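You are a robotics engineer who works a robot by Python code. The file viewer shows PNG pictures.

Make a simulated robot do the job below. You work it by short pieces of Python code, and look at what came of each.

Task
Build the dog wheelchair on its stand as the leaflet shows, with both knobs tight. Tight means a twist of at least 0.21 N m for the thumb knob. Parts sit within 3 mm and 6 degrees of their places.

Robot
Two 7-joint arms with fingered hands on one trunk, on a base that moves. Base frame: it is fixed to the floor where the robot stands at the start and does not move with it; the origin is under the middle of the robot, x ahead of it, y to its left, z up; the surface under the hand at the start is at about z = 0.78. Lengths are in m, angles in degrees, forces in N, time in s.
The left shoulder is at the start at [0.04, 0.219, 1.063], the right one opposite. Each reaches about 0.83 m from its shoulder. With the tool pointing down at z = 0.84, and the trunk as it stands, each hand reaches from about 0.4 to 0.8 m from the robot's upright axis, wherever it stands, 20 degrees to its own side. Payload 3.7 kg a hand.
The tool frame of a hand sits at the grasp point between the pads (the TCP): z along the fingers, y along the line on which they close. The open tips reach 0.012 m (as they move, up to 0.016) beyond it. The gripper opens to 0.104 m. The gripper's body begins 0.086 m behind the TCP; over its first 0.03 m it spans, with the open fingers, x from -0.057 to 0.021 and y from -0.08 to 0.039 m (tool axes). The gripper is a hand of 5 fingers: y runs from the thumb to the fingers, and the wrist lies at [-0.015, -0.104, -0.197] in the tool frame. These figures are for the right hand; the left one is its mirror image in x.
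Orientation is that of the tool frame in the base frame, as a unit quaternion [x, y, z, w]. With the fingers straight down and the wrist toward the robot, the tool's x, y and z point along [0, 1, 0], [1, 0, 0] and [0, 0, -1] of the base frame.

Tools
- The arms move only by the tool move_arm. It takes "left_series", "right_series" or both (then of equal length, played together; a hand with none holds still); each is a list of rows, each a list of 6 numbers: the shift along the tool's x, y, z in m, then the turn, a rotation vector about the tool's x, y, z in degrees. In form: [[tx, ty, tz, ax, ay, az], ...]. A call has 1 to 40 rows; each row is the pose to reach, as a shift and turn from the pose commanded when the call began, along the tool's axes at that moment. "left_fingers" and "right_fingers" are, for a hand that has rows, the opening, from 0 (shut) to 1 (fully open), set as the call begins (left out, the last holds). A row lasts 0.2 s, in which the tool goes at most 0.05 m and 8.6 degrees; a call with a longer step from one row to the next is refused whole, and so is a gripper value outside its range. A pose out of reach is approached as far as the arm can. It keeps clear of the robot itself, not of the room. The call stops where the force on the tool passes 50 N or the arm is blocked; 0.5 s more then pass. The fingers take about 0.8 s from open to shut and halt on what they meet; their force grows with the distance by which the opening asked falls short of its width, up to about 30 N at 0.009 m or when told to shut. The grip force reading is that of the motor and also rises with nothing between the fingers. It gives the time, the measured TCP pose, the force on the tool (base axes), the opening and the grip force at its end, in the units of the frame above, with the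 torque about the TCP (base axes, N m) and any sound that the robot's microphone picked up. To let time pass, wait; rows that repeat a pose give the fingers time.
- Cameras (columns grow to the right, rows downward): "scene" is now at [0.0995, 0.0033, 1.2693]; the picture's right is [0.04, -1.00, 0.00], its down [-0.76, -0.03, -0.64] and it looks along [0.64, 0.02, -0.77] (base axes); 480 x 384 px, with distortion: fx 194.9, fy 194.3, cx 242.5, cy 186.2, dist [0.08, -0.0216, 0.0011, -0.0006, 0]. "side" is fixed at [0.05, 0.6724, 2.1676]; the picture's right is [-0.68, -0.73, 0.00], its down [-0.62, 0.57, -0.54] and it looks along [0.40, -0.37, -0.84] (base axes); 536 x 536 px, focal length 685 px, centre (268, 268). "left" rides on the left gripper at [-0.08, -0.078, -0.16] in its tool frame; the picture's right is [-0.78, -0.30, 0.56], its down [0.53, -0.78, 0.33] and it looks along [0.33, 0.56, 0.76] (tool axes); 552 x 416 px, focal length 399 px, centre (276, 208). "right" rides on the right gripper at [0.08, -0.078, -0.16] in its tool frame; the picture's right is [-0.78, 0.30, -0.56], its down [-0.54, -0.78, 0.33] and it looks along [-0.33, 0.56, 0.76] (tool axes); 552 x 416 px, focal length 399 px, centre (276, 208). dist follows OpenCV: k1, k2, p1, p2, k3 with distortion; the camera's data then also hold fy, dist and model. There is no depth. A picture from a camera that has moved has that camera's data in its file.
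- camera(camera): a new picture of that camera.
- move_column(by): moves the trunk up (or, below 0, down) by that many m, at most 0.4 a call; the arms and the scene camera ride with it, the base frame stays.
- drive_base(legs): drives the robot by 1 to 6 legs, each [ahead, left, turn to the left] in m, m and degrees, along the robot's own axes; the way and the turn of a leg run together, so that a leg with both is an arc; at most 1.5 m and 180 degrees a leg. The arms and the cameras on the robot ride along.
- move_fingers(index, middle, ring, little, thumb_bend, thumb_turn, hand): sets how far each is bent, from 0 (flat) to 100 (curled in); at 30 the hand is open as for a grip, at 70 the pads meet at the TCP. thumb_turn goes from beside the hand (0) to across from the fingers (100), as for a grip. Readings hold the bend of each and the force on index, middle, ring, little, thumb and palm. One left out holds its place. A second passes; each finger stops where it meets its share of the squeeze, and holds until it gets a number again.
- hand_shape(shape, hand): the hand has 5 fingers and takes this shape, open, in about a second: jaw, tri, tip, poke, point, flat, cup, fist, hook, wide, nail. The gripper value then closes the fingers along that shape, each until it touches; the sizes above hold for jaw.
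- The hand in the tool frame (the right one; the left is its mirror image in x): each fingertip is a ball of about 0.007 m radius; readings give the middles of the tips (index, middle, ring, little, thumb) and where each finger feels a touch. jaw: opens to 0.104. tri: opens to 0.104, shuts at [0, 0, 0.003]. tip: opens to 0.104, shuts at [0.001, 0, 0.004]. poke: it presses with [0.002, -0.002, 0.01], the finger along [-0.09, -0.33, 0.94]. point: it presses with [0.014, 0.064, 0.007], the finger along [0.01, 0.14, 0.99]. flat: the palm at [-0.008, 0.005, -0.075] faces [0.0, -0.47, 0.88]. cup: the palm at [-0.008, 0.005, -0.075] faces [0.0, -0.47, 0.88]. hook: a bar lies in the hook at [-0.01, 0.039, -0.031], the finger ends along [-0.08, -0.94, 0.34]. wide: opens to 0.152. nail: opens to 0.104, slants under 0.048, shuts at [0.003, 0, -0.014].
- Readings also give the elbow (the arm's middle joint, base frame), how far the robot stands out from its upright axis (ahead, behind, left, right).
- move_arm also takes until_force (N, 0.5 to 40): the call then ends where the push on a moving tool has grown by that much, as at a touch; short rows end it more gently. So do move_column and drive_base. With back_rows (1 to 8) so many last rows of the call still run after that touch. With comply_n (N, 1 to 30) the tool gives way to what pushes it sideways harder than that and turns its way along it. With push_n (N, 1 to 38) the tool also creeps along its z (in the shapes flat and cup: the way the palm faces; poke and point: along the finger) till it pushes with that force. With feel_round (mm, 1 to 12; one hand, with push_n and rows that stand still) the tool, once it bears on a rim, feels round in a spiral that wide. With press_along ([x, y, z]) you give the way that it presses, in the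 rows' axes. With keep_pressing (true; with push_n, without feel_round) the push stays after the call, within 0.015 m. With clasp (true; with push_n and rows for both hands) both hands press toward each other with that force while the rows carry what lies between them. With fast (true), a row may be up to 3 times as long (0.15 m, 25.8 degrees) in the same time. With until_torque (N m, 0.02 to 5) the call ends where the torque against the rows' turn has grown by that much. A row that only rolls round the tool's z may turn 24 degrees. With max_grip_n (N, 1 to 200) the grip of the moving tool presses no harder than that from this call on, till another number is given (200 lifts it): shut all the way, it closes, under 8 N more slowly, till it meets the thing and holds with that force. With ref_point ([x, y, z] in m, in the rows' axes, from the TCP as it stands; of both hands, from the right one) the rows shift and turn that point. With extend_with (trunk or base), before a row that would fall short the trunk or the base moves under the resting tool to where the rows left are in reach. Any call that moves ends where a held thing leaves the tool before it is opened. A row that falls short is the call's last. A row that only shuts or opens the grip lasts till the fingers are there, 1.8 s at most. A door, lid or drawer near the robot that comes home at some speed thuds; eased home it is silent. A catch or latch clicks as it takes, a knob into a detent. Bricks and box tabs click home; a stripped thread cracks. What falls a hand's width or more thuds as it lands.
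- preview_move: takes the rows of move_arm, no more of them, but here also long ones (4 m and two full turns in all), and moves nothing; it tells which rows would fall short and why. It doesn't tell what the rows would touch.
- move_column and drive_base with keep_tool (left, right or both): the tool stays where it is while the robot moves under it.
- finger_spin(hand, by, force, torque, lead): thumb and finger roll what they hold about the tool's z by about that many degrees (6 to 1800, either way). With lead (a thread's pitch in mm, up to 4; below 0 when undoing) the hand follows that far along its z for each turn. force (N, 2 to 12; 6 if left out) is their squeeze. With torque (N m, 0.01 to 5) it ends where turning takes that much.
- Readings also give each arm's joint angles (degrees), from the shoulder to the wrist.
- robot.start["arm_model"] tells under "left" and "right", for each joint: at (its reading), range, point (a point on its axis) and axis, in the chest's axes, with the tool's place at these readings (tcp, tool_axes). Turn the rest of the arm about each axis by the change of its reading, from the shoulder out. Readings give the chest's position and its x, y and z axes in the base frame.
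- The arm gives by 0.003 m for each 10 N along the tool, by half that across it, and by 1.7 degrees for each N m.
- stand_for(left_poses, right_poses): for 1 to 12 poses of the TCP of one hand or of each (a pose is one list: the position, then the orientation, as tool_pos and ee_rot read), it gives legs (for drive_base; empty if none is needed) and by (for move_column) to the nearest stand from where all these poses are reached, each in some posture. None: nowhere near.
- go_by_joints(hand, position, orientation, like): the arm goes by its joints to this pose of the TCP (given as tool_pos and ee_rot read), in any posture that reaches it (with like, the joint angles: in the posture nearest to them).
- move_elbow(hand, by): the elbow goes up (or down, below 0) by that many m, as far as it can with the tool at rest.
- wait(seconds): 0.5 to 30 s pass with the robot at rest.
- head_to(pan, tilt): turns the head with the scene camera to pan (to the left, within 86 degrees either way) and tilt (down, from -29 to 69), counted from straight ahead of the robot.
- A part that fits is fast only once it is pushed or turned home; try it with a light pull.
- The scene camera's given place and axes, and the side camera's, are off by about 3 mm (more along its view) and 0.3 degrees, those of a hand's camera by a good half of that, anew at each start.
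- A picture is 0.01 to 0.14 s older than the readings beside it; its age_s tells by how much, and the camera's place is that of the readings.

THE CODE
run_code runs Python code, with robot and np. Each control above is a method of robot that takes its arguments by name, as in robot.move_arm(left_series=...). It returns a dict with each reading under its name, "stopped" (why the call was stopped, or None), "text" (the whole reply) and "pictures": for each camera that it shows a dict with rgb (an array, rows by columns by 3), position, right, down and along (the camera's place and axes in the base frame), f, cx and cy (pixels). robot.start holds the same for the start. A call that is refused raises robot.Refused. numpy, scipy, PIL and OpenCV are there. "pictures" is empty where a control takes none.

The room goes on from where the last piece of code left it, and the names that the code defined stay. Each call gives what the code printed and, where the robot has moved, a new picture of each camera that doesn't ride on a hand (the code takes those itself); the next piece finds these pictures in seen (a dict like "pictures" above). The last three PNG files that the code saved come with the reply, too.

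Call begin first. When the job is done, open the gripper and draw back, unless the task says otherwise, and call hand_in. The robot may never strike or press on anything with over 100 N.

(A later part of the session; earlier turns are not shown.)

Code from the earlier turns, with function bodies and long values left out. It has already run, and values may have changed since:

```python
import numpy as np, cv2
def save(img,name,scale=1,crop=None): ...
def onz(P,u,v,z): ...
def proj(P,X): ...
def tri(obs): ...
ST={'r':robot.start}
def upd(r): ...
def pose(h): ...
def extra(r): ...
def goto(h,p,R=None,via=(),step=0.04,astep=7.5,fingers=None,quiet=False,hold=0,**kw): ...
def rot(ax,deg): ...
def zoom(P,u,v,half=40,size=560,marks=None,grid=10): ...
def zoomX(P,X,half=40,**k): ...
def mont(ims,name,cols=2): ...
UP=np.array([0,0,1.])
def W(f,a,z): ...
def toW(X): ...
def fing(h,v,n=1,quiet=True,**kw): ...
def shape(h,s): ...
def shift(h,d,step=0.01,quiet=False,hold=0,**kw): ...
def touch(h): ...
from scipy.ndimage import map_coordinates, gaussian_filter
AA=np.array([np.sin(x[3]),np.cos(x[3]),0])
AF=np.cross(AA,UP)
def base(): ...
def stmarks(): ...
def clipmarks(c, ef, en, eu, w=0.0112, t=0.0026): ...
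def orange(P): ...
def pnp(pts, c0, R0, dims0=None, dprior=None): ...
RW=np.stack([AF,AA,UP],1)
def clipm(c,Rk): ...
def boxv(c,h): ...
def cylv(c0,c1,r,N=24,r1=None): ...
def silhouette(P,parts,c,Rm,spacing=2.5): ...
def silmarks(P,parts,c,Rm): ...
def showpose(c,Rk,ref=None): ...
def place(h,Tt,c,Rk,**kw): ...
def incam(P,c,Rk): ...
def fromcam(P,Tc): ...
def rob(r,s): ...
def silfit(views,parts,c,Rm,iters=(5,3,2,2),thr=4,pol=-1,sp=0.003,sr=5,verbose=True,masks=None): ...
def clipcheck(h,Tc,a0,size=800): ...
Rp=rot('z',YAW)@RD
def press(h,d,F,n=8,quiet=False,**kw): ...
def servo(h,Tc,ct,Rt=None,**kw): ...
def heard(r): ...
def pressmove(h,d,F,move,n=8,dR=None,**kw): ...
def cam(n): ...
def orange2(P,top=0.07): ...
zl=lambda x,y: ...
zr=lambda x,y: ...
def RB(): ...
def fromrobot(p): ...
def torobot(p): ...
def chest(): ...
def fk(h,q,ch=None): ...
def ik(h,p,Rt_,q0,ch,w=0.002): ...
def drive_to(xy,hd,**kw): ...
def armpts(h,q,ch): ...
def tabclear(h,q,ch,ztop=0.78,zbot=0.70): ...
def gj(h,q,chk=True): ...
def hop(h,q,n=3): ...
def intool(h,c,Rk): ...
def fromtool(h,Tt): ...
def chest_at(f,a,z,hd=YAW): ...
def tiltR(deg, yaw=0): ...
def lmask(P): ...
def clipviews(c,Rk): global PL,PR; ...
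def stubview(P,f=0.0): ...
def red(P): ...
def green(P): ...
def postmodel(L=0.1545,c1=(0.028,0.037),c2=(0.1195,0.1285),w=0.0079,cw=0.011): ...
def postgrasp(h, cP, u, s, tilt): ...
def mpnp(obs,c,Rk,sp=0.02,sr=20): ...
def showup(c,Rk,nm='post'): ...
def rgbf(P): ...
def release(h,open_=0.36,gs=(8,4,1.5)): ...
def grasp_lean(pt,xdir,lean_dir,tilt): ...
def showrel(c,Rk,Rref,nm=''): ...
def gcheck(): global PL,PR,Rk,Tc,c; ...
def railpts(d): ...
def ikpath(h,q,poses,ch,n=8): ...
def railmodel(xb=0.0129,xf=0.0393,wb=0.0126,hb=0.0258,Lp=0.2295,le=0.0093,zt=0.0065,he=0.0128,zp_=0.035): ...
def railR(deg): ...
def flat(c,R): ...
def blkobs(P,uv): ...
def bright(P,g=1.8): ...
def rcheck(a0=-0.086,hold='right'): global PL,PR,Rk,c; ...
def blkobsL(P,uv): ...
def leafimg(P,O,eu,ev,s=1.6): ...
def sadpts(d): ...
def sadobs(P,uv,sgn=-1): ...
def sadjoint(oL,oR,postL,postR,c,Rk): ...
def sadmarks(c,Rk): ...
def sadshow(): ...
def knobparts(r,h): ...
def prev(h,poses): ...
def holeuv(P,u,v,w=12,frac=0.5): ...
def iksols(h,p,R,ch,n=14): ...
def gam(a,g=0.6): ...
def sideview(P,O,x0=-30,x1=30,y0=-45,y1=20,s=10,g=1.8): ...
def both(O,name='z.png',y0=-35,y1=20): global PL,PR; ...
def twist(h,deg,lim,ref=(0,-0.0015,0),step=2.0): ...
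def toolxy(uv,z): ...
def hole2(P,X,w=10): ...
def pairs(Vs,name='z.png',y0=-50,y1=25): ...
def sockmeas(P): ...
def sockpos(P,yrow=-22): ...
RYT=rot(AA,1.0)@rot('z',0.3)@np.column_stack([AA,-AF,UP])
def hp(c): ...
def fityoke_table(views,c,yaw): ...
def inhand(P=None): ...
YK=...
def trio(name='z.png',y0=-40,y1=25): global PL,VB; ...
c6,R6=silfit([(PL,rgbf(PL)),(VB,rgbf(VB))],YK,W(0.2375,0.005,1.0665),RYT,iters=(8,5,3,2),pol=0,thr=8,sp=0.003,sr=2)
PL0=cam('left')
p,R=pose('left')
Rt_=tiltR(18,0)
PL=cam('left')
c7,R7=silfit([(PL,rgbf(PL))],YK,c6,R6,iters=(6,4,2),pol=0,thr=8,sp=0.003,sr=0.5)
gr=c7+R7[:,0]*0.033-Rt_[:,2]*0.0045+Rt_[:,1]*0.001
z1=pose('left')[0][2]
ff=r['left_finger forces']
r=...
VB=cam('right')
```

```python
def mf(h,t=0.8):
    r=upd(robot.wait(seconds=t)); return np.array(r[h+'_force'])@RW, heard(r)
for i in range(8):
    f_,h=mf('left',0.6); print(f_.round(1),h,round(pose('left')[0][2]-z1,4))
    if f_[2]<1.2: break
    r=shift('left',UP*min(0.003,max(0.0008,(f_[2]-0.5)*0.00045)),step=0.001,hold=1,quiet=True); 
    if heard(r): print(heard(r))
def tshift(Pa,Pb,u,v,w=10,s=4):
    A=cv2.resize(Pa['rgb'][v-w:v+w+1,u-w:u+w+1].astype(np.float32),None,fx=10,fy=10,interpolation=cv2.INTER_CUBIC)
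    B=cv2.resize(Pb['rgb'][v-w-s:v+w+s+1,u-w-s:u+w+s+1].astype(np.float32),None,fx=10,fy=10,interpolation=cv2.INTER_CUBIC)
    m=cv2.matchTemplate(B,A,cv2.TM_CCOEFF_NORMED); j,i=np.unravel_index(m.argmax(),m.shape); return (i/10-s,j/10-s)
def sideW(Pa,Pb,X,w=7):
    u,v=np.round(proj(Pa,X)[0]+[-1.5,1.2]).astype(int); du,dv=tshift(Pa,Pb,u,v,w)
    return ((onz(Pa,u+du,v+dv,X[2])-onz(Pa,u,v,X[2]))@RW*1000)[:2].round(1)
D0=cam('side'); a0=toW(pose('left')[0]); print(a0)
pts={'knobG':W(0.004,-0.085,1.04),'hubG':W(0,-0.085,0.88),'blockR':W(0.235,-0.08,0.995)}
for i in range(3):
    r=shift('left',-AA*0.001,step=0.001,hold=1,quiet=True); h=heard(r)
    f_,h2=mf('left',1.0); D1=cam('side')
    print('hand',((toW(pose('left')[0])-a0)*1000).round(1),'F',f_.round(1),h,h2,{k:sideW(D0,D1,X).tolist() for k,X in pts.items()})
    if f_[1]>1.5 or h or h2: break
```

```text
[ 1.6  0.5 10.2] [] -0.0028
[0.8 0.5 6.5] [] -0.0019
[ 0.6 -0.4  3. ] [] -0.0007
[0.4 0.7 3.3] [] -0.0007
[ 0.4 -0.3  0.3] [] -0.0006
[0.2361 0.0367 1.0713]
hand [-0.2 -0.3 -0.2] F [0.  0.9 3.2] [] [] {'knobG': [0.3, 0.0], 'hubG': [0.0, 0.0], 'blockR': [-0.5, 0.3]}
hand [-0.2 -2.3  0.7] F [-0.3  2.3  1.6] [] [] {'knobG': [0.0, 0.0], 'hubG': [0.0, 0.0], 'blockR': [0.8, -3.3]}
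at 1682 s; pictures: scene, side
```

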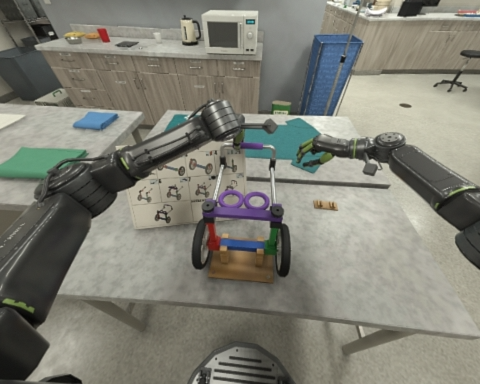

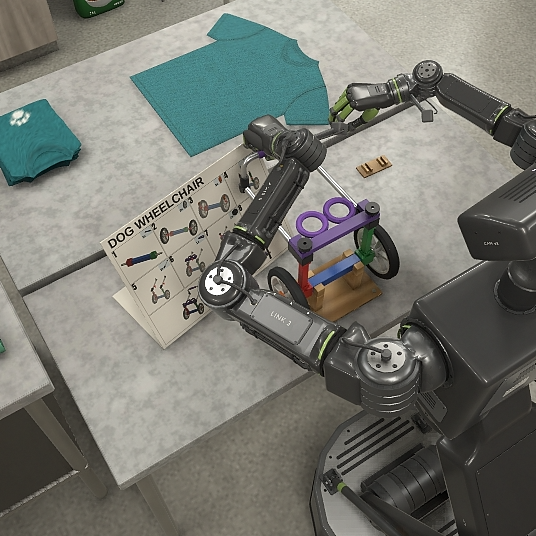

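```python
r=fing('left',0.40,n=3,max_grip_n=200); print(heard(r),r['left_force'],r['left_finger forces'])
p,R=pose('left'); r=shift('left',-R[:,2]*0.04,step=0.008,quiet=True); print(heard(r))
D1=cam('side'); print({k:sideW(D0,D1,X).tolist() for k,X in pts.items()})
r=goto('left',W(0.20,0.03,1.14),tiltR(15,0),step=0.02,quiet=True); extra(r)
VB=cam('right'); PL=cam('left'); pairs([VB],y0=-30,y1=40); save(PL,'r.png',scale=1.5)
```

```text
[] [-0.8, 0.1, 0.4] [0.0, 0.0, 0.0, 0.0, 0.0, 0.0]
[]
{'knobG': [-0.5, 0.1], 'hubG': [0.0, 0.0], 'blockR': [8.7, -9.0]}
>> left joints allow a turn about the tool's z of: [130.0, -110.0]
[ 0.96  -0.281  0.   ]
[ 0.884 -0.468  0.   ]
at 1686 s; pictures: scene, side, z.png, r.png
```

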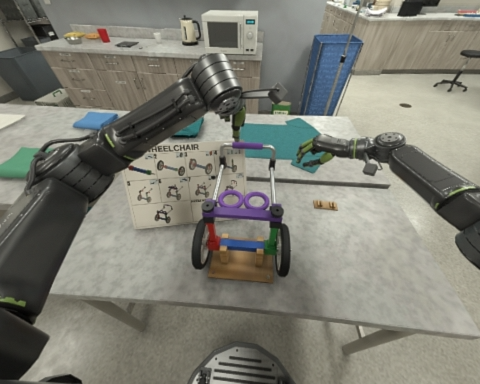

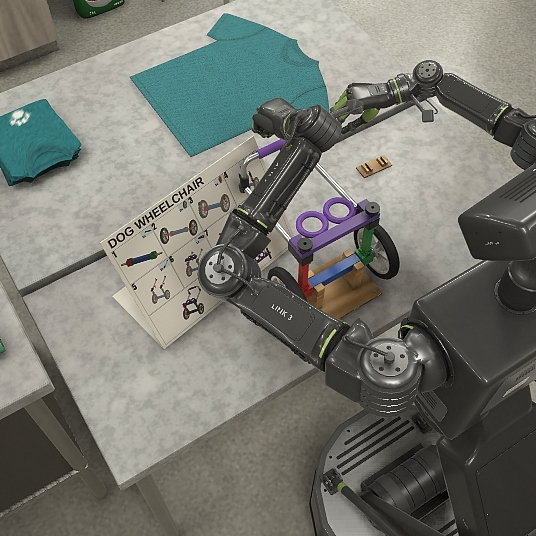

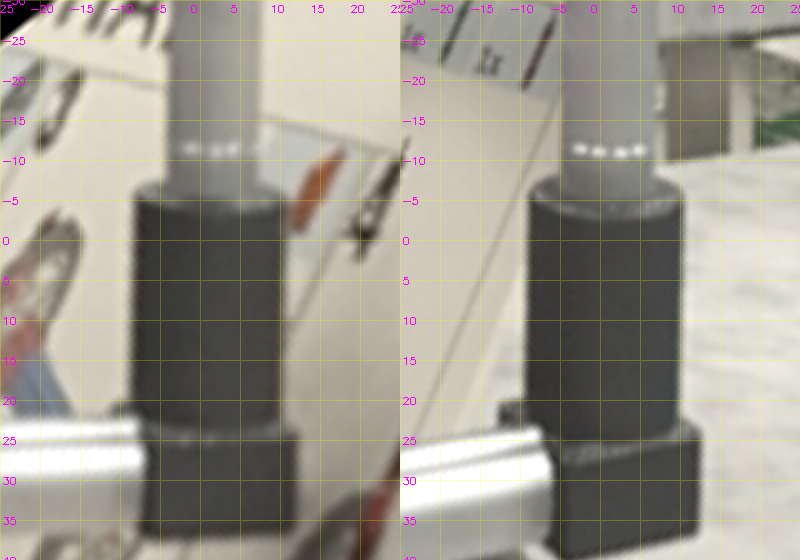

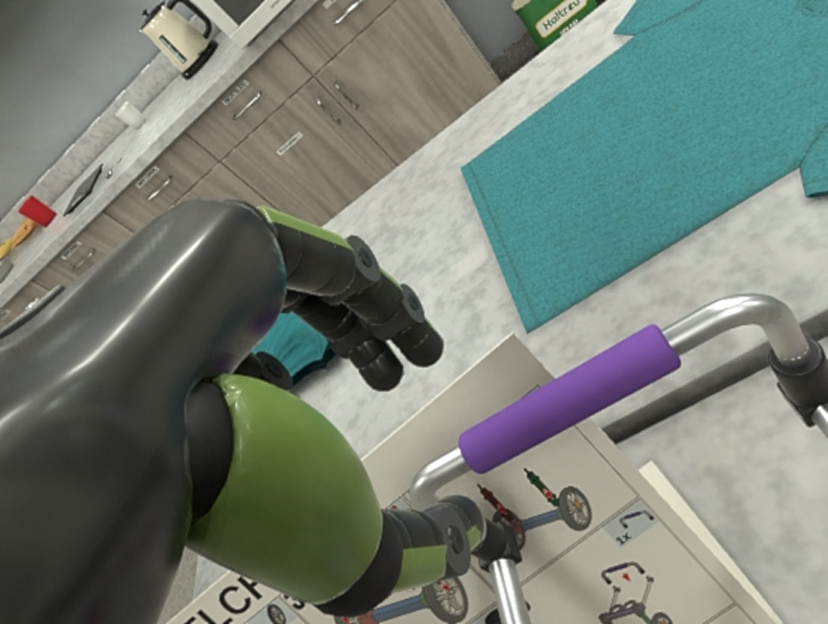

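```python
r=goto('right',W(0.16,-0.21,1.13),tiltR(20,45),via=[(W(0.22,-0.23,1.04),tiltR(25,60))],step=0.025,quiet=True); extra(r)
r=goto('left',W(0.16,0.20,1.14),tiltR(20,-35),via=[(W(0.17,0.05,1.16),tiltR(15,0))],step=0.025,quiet=True); extra(r)
drive_to(W(-0.50,-0.01,0)[:2],base()[2])
r=goto('left',W(0.02,0.19,1.13),tiltR(22,-52),step=0.03,quiet=True); extra(r)
r=goto('right',W(0.02,-0.19,1.13),tiltR(22,52),step=0.03,quiet=True); extra(r)
PL=cam('left'); PR=cam('right'); mont([PL['rgb'],PR['rgb']],'r.png')
res={}
for nm,a_ in (('green',-0.085),('red',0.085)):
    X0=W(0.004,a_,1.0415); ul=hole2(PL,X0,9); ur=hole2(PR,X0,9)
    X,e=tri([(PL,*ul),(PR,*ur)]); print(nm,np.round(ul,1),np.round(ur,1),toW(X),e); res[nm]=X
c8,R8=silfit([(PL,rgbf(PL)),(PR,rgbf(PR))],YK,W(0.236,0.002,1.067),RYT,iters=(5,3,2),pol=0,thr=8,sp=0.004,sr=2); print(toW(c8),(RW.T@R8).round(3))
mont([zoomX(P,c8-UP*0.03,100,marks=silmarks(P,YK,c8,R8),grid=20) for P in (PL,PR)],'z.png')
```

```text
>> right joints allow a turn about the tool's z of: [180.0, -150.0]
>> left joints allow a turn about the tool's z of: [160.0, -170.0]
base [0.0602, 0.0776, -10.4] [-0.4987 -0.0107  0.    ] [0.607, 0.312, 0.559, 0.546] None
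>> left joints allow a turn about the tool's z of: [150.0, -180.0]
>> right joints allow a turn about the tool's z of: [200.0, -160.0]
green [496.5  51.9] [105.1 208.8] [ 0.0042 -0.085   1.0414] [0.0009 0.0009]
red [445.8 216.3] [57. 49.] [0.0042 0.0853 1.0415] [0.0009 0.0009]
sil n [117, 112] med 0.4
[0.2382 0.003  1.0655] [[ 0.007 -0.997  0.081]
 [ 1.     0.007 -0.005]
 [ 0.004  0.081  0.997]]
at 1695 s; pictures: scene, side, r.png, z.png
```

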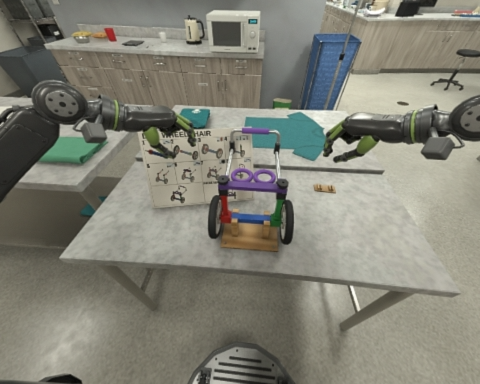

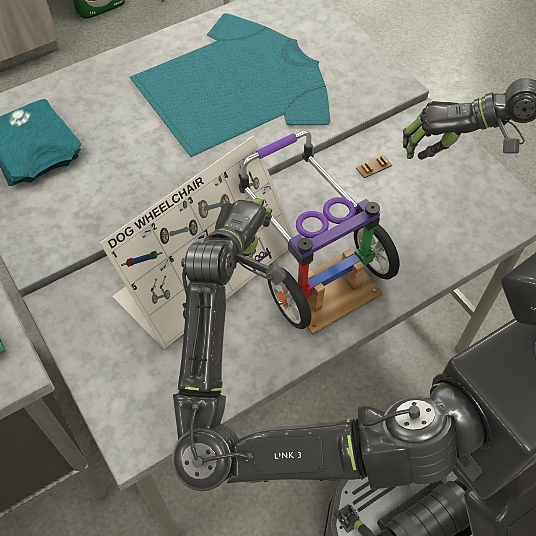

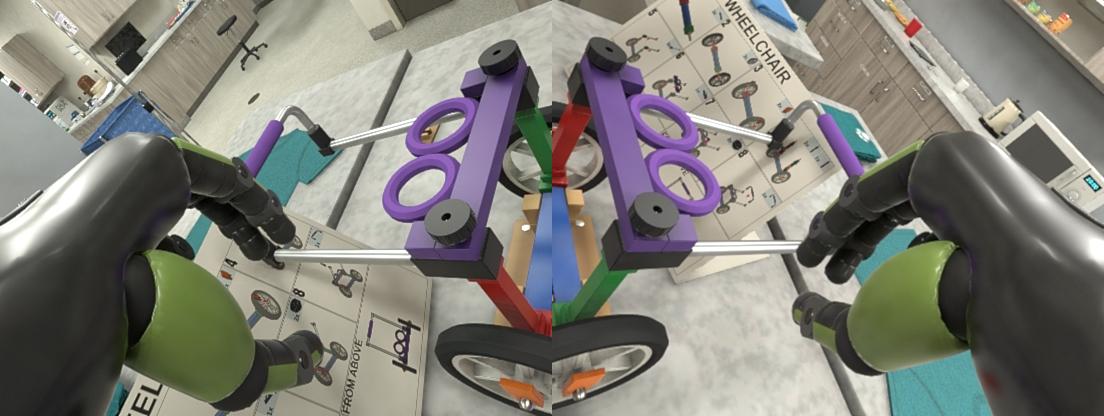

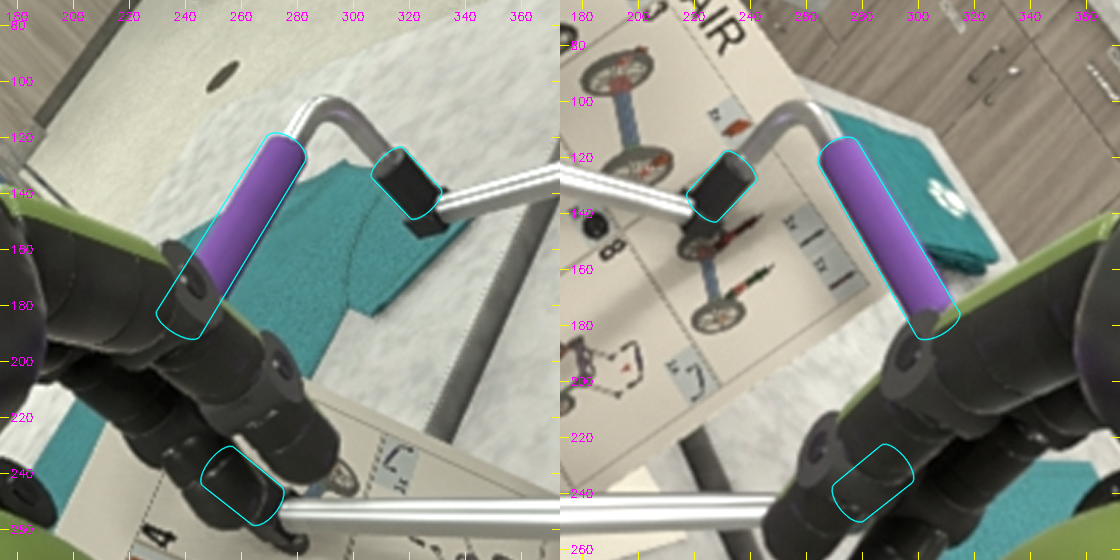

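```python
def sym(pf,pa,pz,tl,yw):
    goto('left',W(pf,pa,pz),tiltR(tl,-yw),step=0.03,quiet=True); extra(ST['r'])
    goto('right',W(pf,-pa,pz),tiltR(tl,yw),step=0.03,quiet=True); extra(ST['r'])
    return cam('left'),cam('right')
PL,PR=sym(0.14,0.17,1.10,34,30)
c8,R8=silfit([(PL,rgbf(PL)),(PR,rgbf(PR))],YK,W(0.236,0.002,1.067),RYT,iters=(5,3,2),pol=0,thr=8,sp=0.004,sr=2); print(toW(c8),(RW.T@R8).round(3))
print('mouths',toW(c8+R8@[0.085,0,-0.0745]),toW(c8+R8@[-0.085,0,-0.0745]))
mont([zoomX(P,c8-UP*0.03,140,marks=silmarks(P,YK,c8,R8),grid=20) for P in (PL,PR)],'z.png')
```

```text
>> left joints allow a turn about the tool's z of: [150.0, -110.0]
>> right joints allow a turn about the tool's z of: [170.0, 0.0]
sil n [179, 181] med 0.41
[0.2374 0.0023 1.0668] [[-0.001 -0.998  0.068]
 [ 1.    -0.001 -0.002]
 [ 0.002  0.068  0.998]]
mouths [0.2323 0.0875 0.9927] [ 0.2325 -0.0825  0.9923]
at 1699 s; pictures: scene, side, z.png
```

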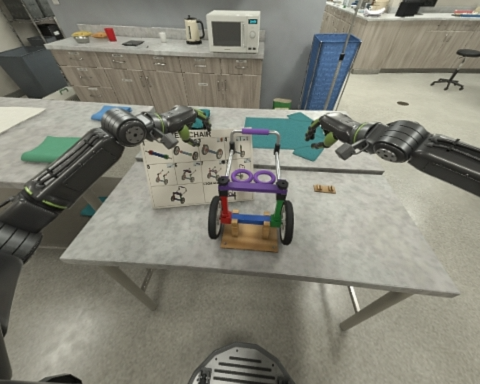

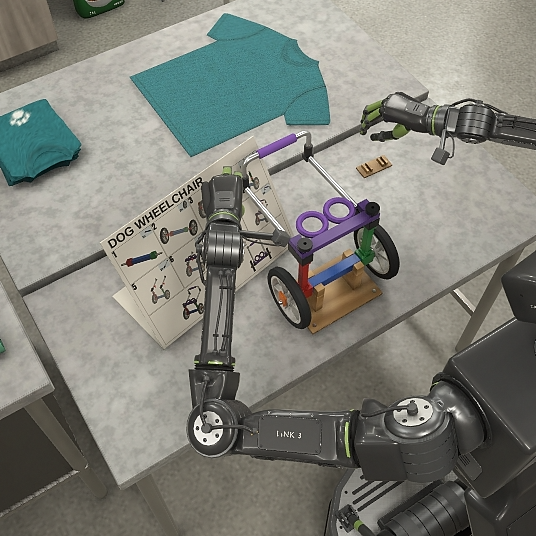

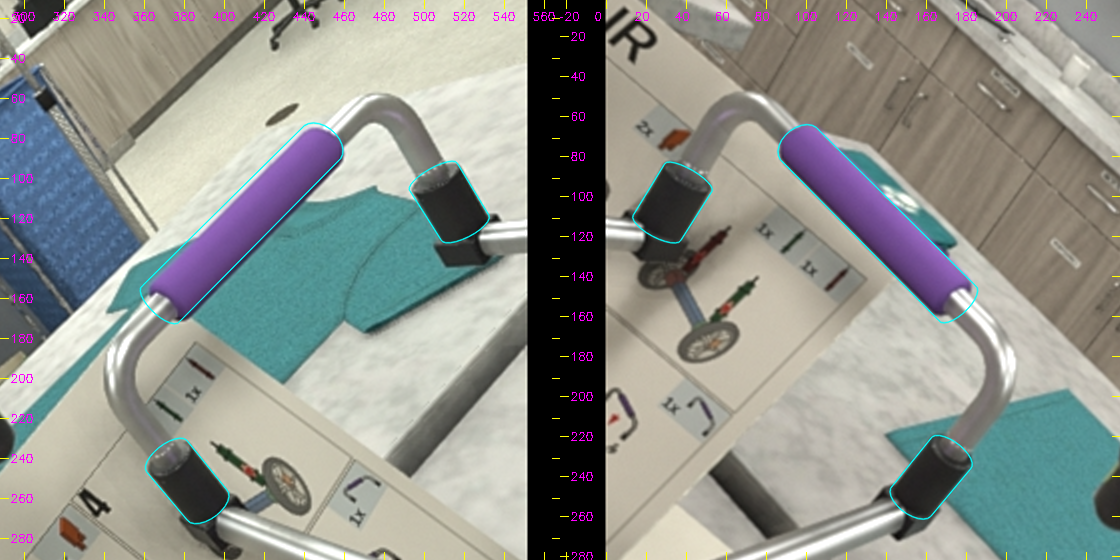

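```python
r=goto('right',W(0.12,-0.22,1.10),tiltR(34,30),step=0.03,quiet=True)
Rt_=tiltR(22,0); cb=W(0.236,0.0023,1.067)
gr=cb-Rt_[:,2]*0.004+Rt_[:,1]*0.001
t=prev('left',[(W(0.16,0.10,1.14),Rt_),(gr-Rt_[:,2]*0.04,Rt_),(gr,Rt_)]); print(t[:80]); assert t.startswith('every')
r=goto('left',gr-Rt_[:,2]*0.035,Rt_,via=[(W(0.16,0.10,1.14),Rt_)],step=0.02,hold=1,fingers=0.42,quiet=True); extra(r)
PL=cam('left'); c7,R7=silfit([(PL,rgbf(PL))],YK,cb,RYT,iters=(6,4,2),pol=0,thr=8,sp=0.003,sr=0.5); print(toW(c7))
gr=(c7+cb)/2-Rt_[:,2]*0.004+Rt_[:,1]*0.001
r=goto('left',gr,Rt_,step=0.005,hold=1,until_force=2,quiet=True); print(r['stopped'])
r=fing('left',0,n=2,max_grip_n=5); r=fing('left',0,n=2,max_grip_n=10,quiet=False); touch('left')
r=upd(robot.move_fingers(hand='left',little=100))
r=press('left',-UP,2.0,n=4,quiet=True); print(heard(r))
PR0=cam('right'); D0=cam('side'); a0=toW(pose('left')[0])
def rshift(Pa,Pb,X):
    u,v=np.round(proj(Pa,X)[0]).astype(int); du,dv=tshift(Pa,Pb,u,v,14,8); 
    q0=proj(Pa,X)[0]; q1=proj(Pa,X+AA*0.001)[0]-q0; return round(float(np.array([du,dv])@q1/(q1@q1)),1)
XB=W(0.233,-0.0825,0.995)
for i in range(4):
    r=shift('left',-AA*0.0009,step=0.001,hold=1,quiet=True); h=heard(r)
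    f_,h2=mf('left',1.0); D1=cam('side'); P1=cam('right'); da=rshift(PR0,P1,XB)
    print('hand',((toW(pose('left')[0])-a0)*1000).round(1),'F',f_.round(1),h,h2,'block da',da,'knob',sideW(D0,D1,pts['knobG']))
    if f_[1]>2.6 or h or h2 or da<-2.2: break
```

```text
every row is in reach
left fingertips at the last pose, as now bent (base frame)
>> left joints allow a turn about the tool's z of: [70.0, -50.0]
sil n [179] med 0.17
[0.2353 0.0049 1.0679]
None
left pos [ 0.7855 -0.038   1.0725] q [0.754, 0.628, 0.123, 0.148] F [0.1, 0.8, 0.2] M [0.02, 0.03, -0.01] gap 0.014 grip 10.3 ff [4.9, 5.2, 0.0, 0.0, 9.4, 0.1] J [75.5, 3.1, -56.5, 57.7, 16.7, -65.3, 48.1]
>> left joints allow a turn about the tool's z of: [70.0, -40.0]
['left_touch: [[-0.0089, 0.0076, 0.0043], [0.0089, 0.0078, 0.0041], -, -, [0.0004, -0.0123, 0.0036]]'] [[-8.7, 12.8, 3.6], [8.7, 13.0, 4.0], [25.3, -6.0, -64.7], [37.5, -5.8, -70.6], [0.2, -17.3, 3.3]]
[]
hand [-2.3 -0.9  0. ] F [0.1 0.2 3.1] [] [] block da -0.2 knob [0.1 0.2]
hand [-1.5 -0.6  0.5] F [0.2 1.8 2.2] [] [] block da -0.7 knob [0. 0.]
hand [-1.1 -0.9  0.4] F [0.7 2.7 3. ] [] [] block da -1.1 knob [0.3 0. ]
at 1715 s; pictures: scene, side
```

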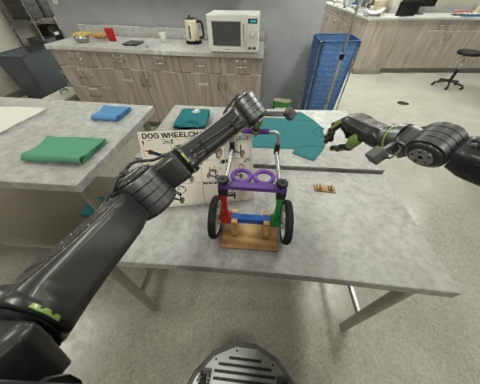

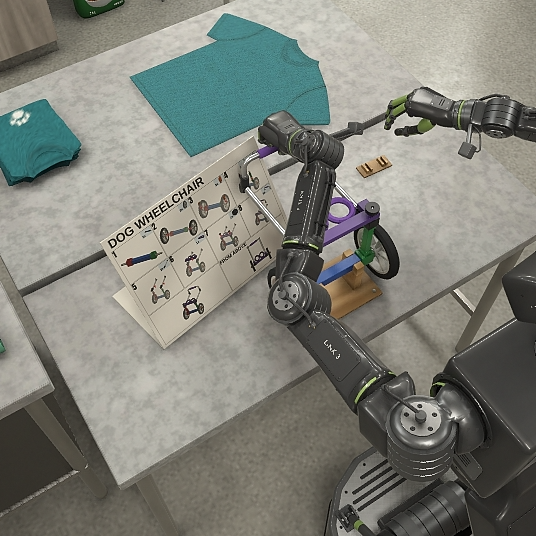

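```python
r=shift('left',AA*0.0012+UP*0.0005,step=0.001,hold=1,quiet=True); print(heard(r))
r=fing('left',0.42,n=3,max_grip_n=200); print(heard(r),r['left_finger forces'])
p,R=pose('left'); r=shift('left',-R[:,2]*0.045,step=0.008,quiet=True); print(heard(r))
P1=cam('right'); print('block da',rshift(PR0,P1,XB),'knob',sideW(D0,cam('side'),pts['knobG']))
r=goto('left',W(0.03,0.22,1.12),tiltR(25,-50),via=[(W(0.17,0.04,1.15),tiltR(20,0))],step=0.025,quiet=True); extra(r)
Rk=rot('z',45)@Rp
r=goto('right',W(0.003,-0.083,1.085),Rk,via=[(W(0.03,-0.17,1.11),Rk)],step=0.025,fingers=0.0,max_grip_n=10,quiet=True); extra(r)
def pressknob(a_):
    r=goto('right',W(0.003,a_,1.062),Rk,step=0.01,quiet=True)
    r=shift('right',-UP*0.012,step=0.0015,until_force=2,quiet=True); print('touch z',round(pose('right')[0][2],4),heard(r))
    r=press('right',-UP,8,n=8,quiet=True); print(r['right_force'],heard(r))
    r=shift('right',UP*0.006,step=0.002,quiet=True); print(heard(r))
    r=shift('right',UP*0.025,step=0.01,quiet=True)
pressknob(-0.082)
r=goto('right',W(0.003,0.082,1.085),Rk,step=0.025,quiet=True); extra(r)
pressknob(0.082)
```

```text
['heard: pop']
[] [0.0, 0.0, 0.0, 0.0, 0.0, 0.0]
[]
block da -0.4 knob [-0.2  0.2]
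>> left joints allow a turn about the tool's z of: [150.0, -180.0]
>> right joints allow a turn about the tool's z of: [180.0, -120.0]
touch z 1.0534 ['heard: snap']
[-0.4, -1.1, 7.3] []
[]
>> right joints allow a turn about the tool's z of: [100.0, -90.0]
touch z 1.0544 []
[-0.6, -1.2, 7.4] []
[]
at 1743 s; pictures: scene, side
```

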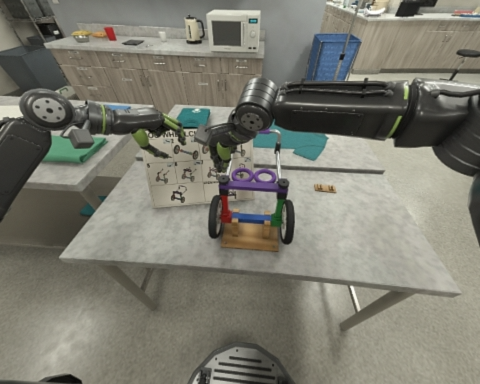

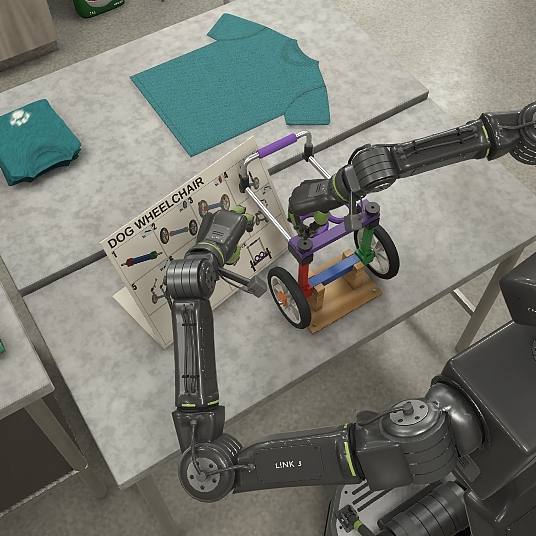

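```python
r=upd(robot.wait(seconds=5)); print(heard(r))
def gripknob(a_,yaw=70):
    Rk=rot('z',yaw)@Rp; K=W(0.004,a_,1.0415)
    r=goto('right',K+UP*0.022,Rk,step=0.02,fingers=0.42,max_grip_n=200,hold=1,quiet=True); extra(r)
    PR=cam('right'); uv=holeuv(PR,*proj(PR,K)[0],12,0.7); K=onz(PR,*uv,1.0415); print('knob',toW(K))
    r=goto('right',K+Rk[:,1]*0.001-UP*0.001,Rk,step=0.005,hold=1,until_force=3,quiet=True)
    PR=cam('right'); uv=holeuv(PR,272,283,12,0.7); p,R=pose('right'); c_=R.T@(onz(PR,*uv,p[2]+0.001)-p); print(uv,c_*1000)
    if np.hypot(c_[0],c_[1]+0.001)>0.0012:
        r=shift('right',R@np.array([c_[0],c_[1]+0.001,0.0])*0.8,hold=1,quiet=True)
    return cam('right')
Pa=gripknob(0.085)
mont([zoom(bright(Pa),265,286,60)],'z.png',1)
```

```text
[]
>> right joints allow a turn about the tool's z of: [130.0, -60.0]
knob [0.0047 0.0853 1.0415]
(np.float64(269.375), np.float64(279.94642857142856)) [ 0.6348  1.3453 -1.    ]
at 1751 s; pictures: scene, side, z.png
```

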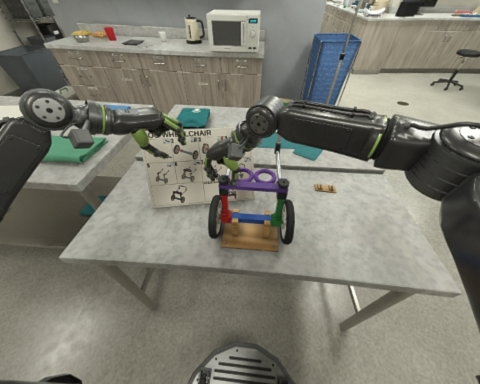

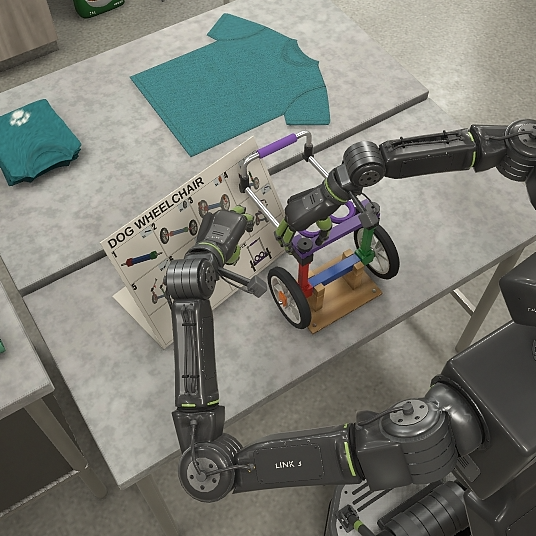

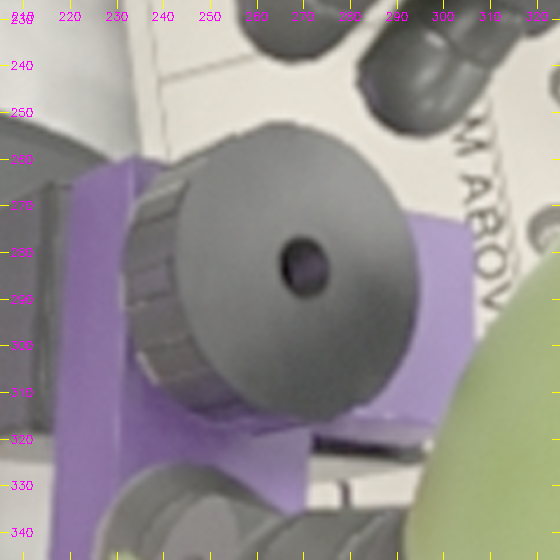

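```python
def checktwist():
    r=fing('right',0,n=2,max_grip_n=8); r=fing('right',0,n=4,max_grip_n=22); touch('right')
    r=press('right',-UP,5,n=6,quiet=True); print(heard(r))
    r=upd(robot.wait(seconds=1)); print(r['right_force'],r['right_moment'],r['right_finger forces'])
    tot=0
    for i in range(14):
        r=twist('right',3,0.15,step=1.5); tot+=3
        if r['right_moment'][2]>0.275: break
    r=upd(robot.wait(seconds=1.5)); print('total',tot,r['right_force'],r['right_moment'],heard(r))
    r=twist('right',-6,0.35,step=2)
    release('right',0.42); fing('right',0.42,n=1,max_grip_n=200)
    r=shift('right',UP*0.03,step=0.008,quiet=True); print(heard(r))
checktwist()
```

```text
['right_touch: [[0.0078, 0.0114, 0.0059], [-0.0063, 0.0124, 0.0045], -, -, [0.001, -0.0161, 0.0028]]'] [[9.8, 16.6, 5.6], [-9.1, 16.1, 3.6], [-25.2, -4.6, -64.7], [-37.6, -5.9, -69.7], [0.6, -20.5, 2.0]]
[]
[1.2, 0.3, 5.5] [-0.02, 0.03, -0.01] [14.2, 8.4, 0.1, 0.0, 20.3, 0.1]
yaw 66.9 F [1.5, -0.4, 5.5] M [0.0, 0.0, -0.01] ff [13.8, 9.3, 0.0, 0.0, 21.2, 0.0]  [] []
yaw 63.7 F [-0.3, 1.7, 2.2] M [0.01, 0.0, 0.03] ff [13.4, 8.9, 0.0, 0.0, 19.8, 0.0]  [] []
yaw 61.0 F [-0.2, 1.7, 4.1] M [0.02, -0.01, 0.11] ff [14.3, 8.3, 0.1, 0.0, 19.3, 0.1]  [] []
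yaw 58.2 F [-1.7, 3.7, 4.9] M [-0.01, -0.01, 0.1] ff [15.7, 7.7, 0.1, 0.1, 20.9, 0.1]  [] []
yaw 55.1 F [-0.5, -0.6, 3.5] M [-0.01, 0.0, 0.12] ff [15.4, 6.5, 0.0, 0.1, 21.4, 0.1]  [] []
yaw 52.5 F [0.8, -1.0, 0.3] M [0.03, 0.02, 0.08] ff [13.9, 6.3, 0.0, 0.1, 20.5, 0.0] stop [] []
yaw 49.7 F [1.0, -2.6, 0.4] M [0.0, -0.04, 0.15] ff [13.8, 7.7, 0.0, 0.0, 21.8, 0.0]  [] []
yaw 46.7 F [0.1, -1.2, 0.9] M [-0.01, -0.02, 0.13] ff [16.2, 8.3, 0.1, 0.0, 21.9, 0.0]  [] []
yaw 43.6 F [-0.9, -0.2, 1.4] M [0.06, -0.02, 0.17] ff [15.3, 7.1, 0.0, 0.1, 21.1, 0.1]  [] []
yaw 41.1 F [-1.1, -0.5, 0.8] M [-0.01, -0.03, 0.2] ff [15.7, 7.5, 0.0, 0.1, 22.1, 0.0]  [] []
yaw 38.2 F [-0.4, 3.8, 0.9] M [0.07, -0.02, 0.1] ff [12.0, 8.1, 0.0, 0.1, 14.3, 0.0]  [] []
yaw 34.7 F [6.1, 4.7, 0.3] M [0.0, 0.0, 0.02] ff [0.0, 9.4, 0.0, 0.0, 0.1, 0.0]  [] []
yaw 34.7 F [5.1, 3.5, -0.6] M [0.02, -0.04, 0.02] ff [0.0, 5.7, 0.0, 0.0, 0.0, 0.1] stop [] []
yaw 31.8 F [6.5, 2.9, -0.9] M [0.01, -0.03, 0.03] ff [0.0, 6.6, 0.0, 0.0, 0.0, 0.1]  [] []
total 42 [6.1, 2.9, -0.7] [0.06, -0.03, 0.06] []
yaw 37.2 F [4.9, 3.0, -0.6] M [-0.01, -0.06, 0.02] ff [0.0, 5.4, 0.0, 0.0, 0.0, 0.0]  [] []
8 [2.5, 2.4, -0.5] [0.0, 3.3, 0.0, 0.1, 0.0, 0.0] []
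4 [3.3, 2.0, 1.0] [0.0, 1.8, 0.1, 0.0, 0.1, 0.0] []
1.5 [2.7, 2.5, -0.3] [0.0, 1.1, 0.0, 0.1, 0.0, 0.1] []
open [-0.1, -0.5, 1.0] [0.0, 0.1, 0.0, 0.0, 0.0, 0.0] []
[]
at 1783 s; pictures: scene, side
```

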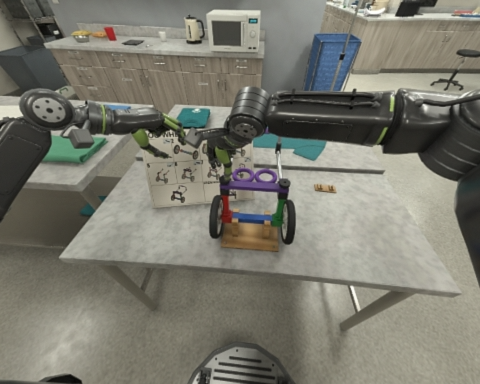

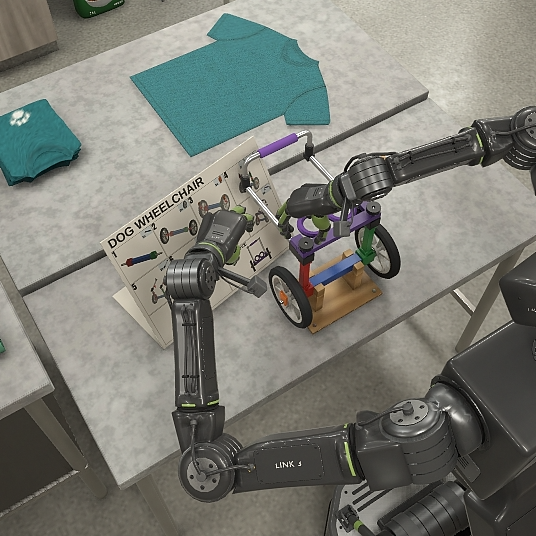

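```python
PRk=cam('right')
r=goto('right',W(0.02,-0.19,1.13),tiltR(22,52),via=[(W(0.0,0.05,1.12),rot('z',40)@Rp)],step=0.03,quiet=True); extra(r)
r=goto('left',W(0.02,0.19,1.13),tiltR(22,-52),step=0.03,quiet=True); extra(r)
PL=cam('left'); PR=cam('right'); D=cam('side'); mont([PL['rgb'],PR['rgb'],PRk['rgb']],'r.png')
for nm,a_ in (('green',-0.088),('red',0.082)):
    X0=W(0.003,a_,1.0415); ul=hole2(PL,X0,11); ur=hole2(PR,X0,11)
    X,e=tri([(PL,*ul),(PR,*ur)]); print(nm,np.round(ul,1),np.round(ur,1),toW(X),e); res[nm]=X
mont([zoom(D0,330,240,110,size=800),zoom(D,330,240,110,size=800)],'z.png')
```

```text
>> right joints allow a turn about the tool's z of: [200.0, -160.0]
>> left joints allow a turn about the tool's z of: [150.0, -180.0]
green [498.5  47.1] [108.4 213.8] [ 0.0043 -0.0869  1.0419] [0.0003 0.0003]
red [448.3 209.5] [58.  52.9] [0.0046 0.0831 1.042 ] [0.0002 0.0002]
at 1787 s; pictures: scene, side, r.png, z.png
```

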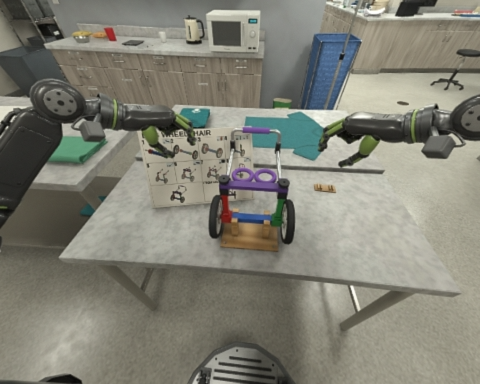

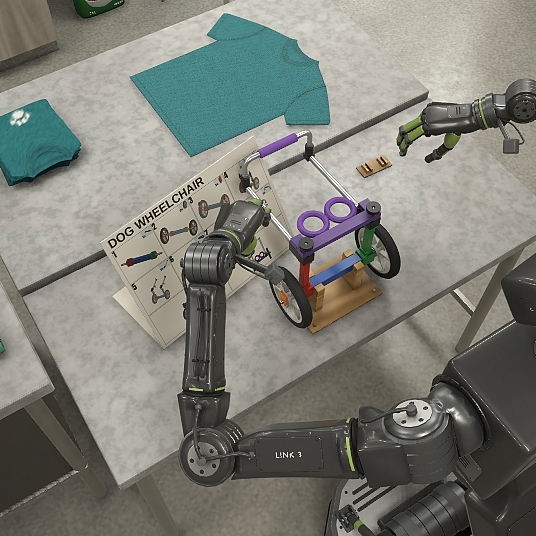

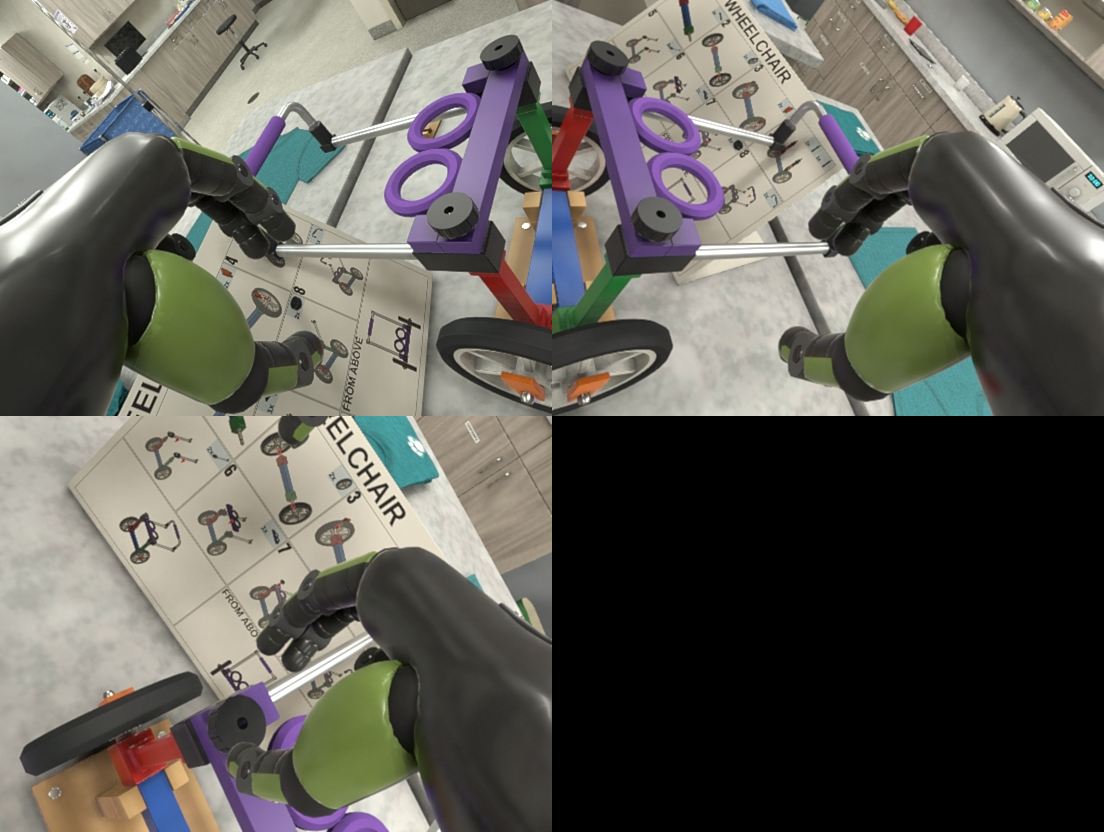

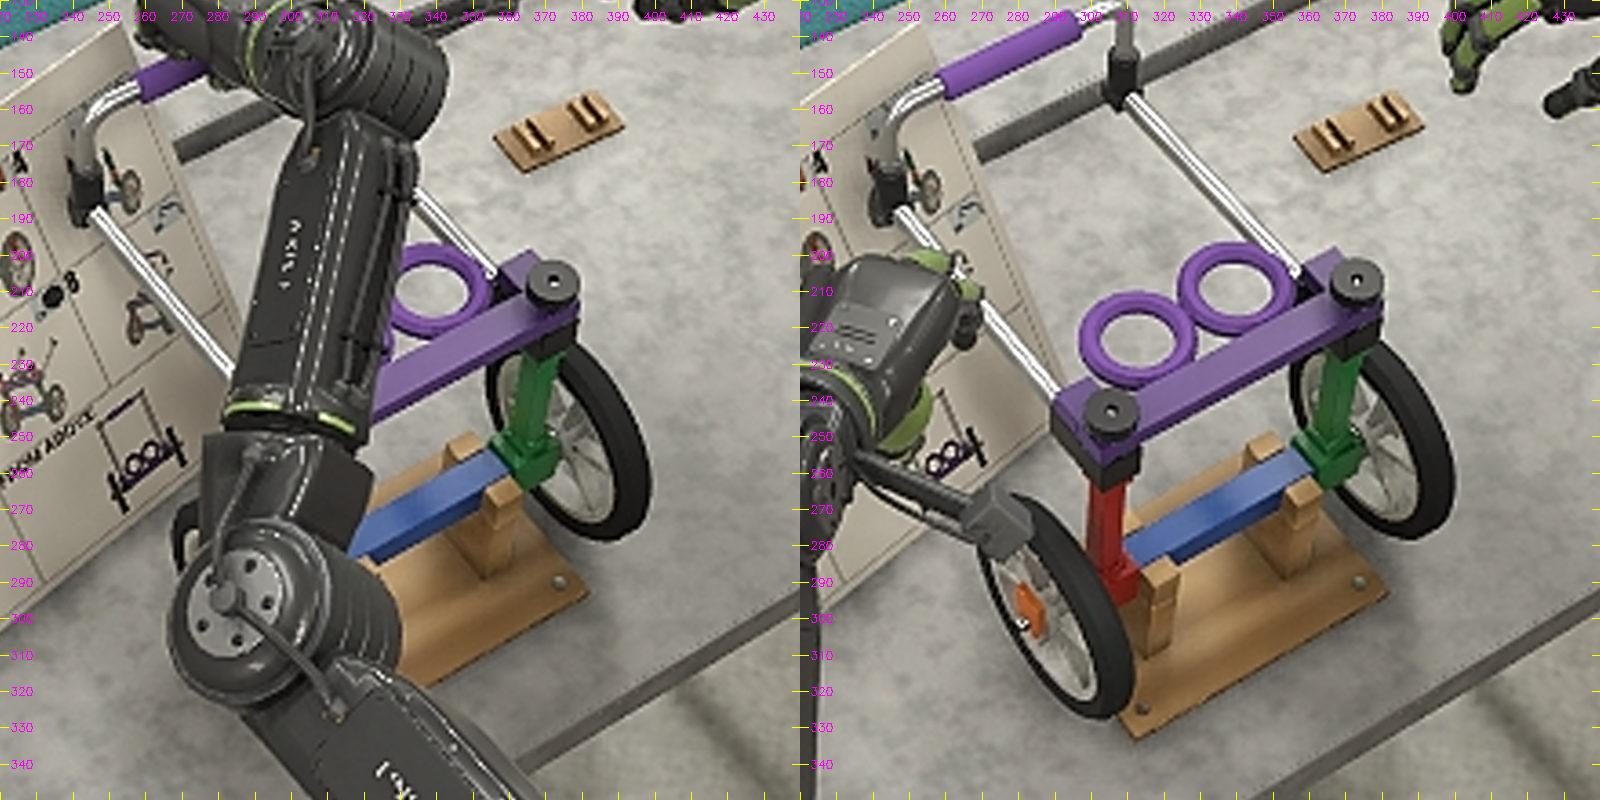

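```python
def strip(P,K,t0=120,t1=270,zs=(0.002,0.010),s=6):
    th=np.radians(np.arange(t0,t1,1/s)); z=np.linspace(zs[0],zs[1],36)
    X=K+0.0149*(np.cos(th)[None,:,None]*AF+np.sin(th)[None,:,None]*AA)-z[:,None,None]*UP
    q=proj(P,X.reshape(-1,3)).reshape(len(z),len(th),2)
    g=map_coordinates(P['rgb'].astype(float).mean(2),[q[...,1],q[...,0]],order=1,mode='nearest')
    g=g-gaussian_filter(g,(0,8*s)); g=np.clip(128+g*9,0,255).astype(np.uint8)
    im=np.dstack([g]*3).copy()
    for t in range(t0,t1,10): cv2.line(im,((t-t0)*s,0),((t-t0)*s,5),(255,255,0),1)
    return im
def kpos(P,zrel=0.001):
    p,R=pose('right'); uv=holeuv(P,272,283,14,0.7); K=onz(P,*uv,p[2]+zrel); return K,R.T@(K-p)
r=goto('right',W(0.0,0.05,1.11),rot('z',60)@Rp,step=0.03,quiet=True)
Pa=gripknob(0.083,yaw=75); K,c_=kpos(Pa); print(c_*1000,toW(pose('right')[0]))
La=cam('left')
mont([zoom(bright(Pa),265,286,60),zoomX(bright(La),K,40)],'z.png')
save(np.vstack([strip(Pa,K),strip(La,res['red'],40,190)]),'r.png')
```

```text
>> right joints allow a turn about the tool's z of: [140.0, -60.0]
knob [0.0048 0.0826 1.0415]
(np.float64(271.53508771929825), np.float64(283.140350877193)) [-0.3992 -1.6619 -0.9897]
[-0.3397 -1.693  -0.9898] [0.0054 0.0844 1.0397]
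at 1794 s; pictures: scene, side, z.png, r.png
```

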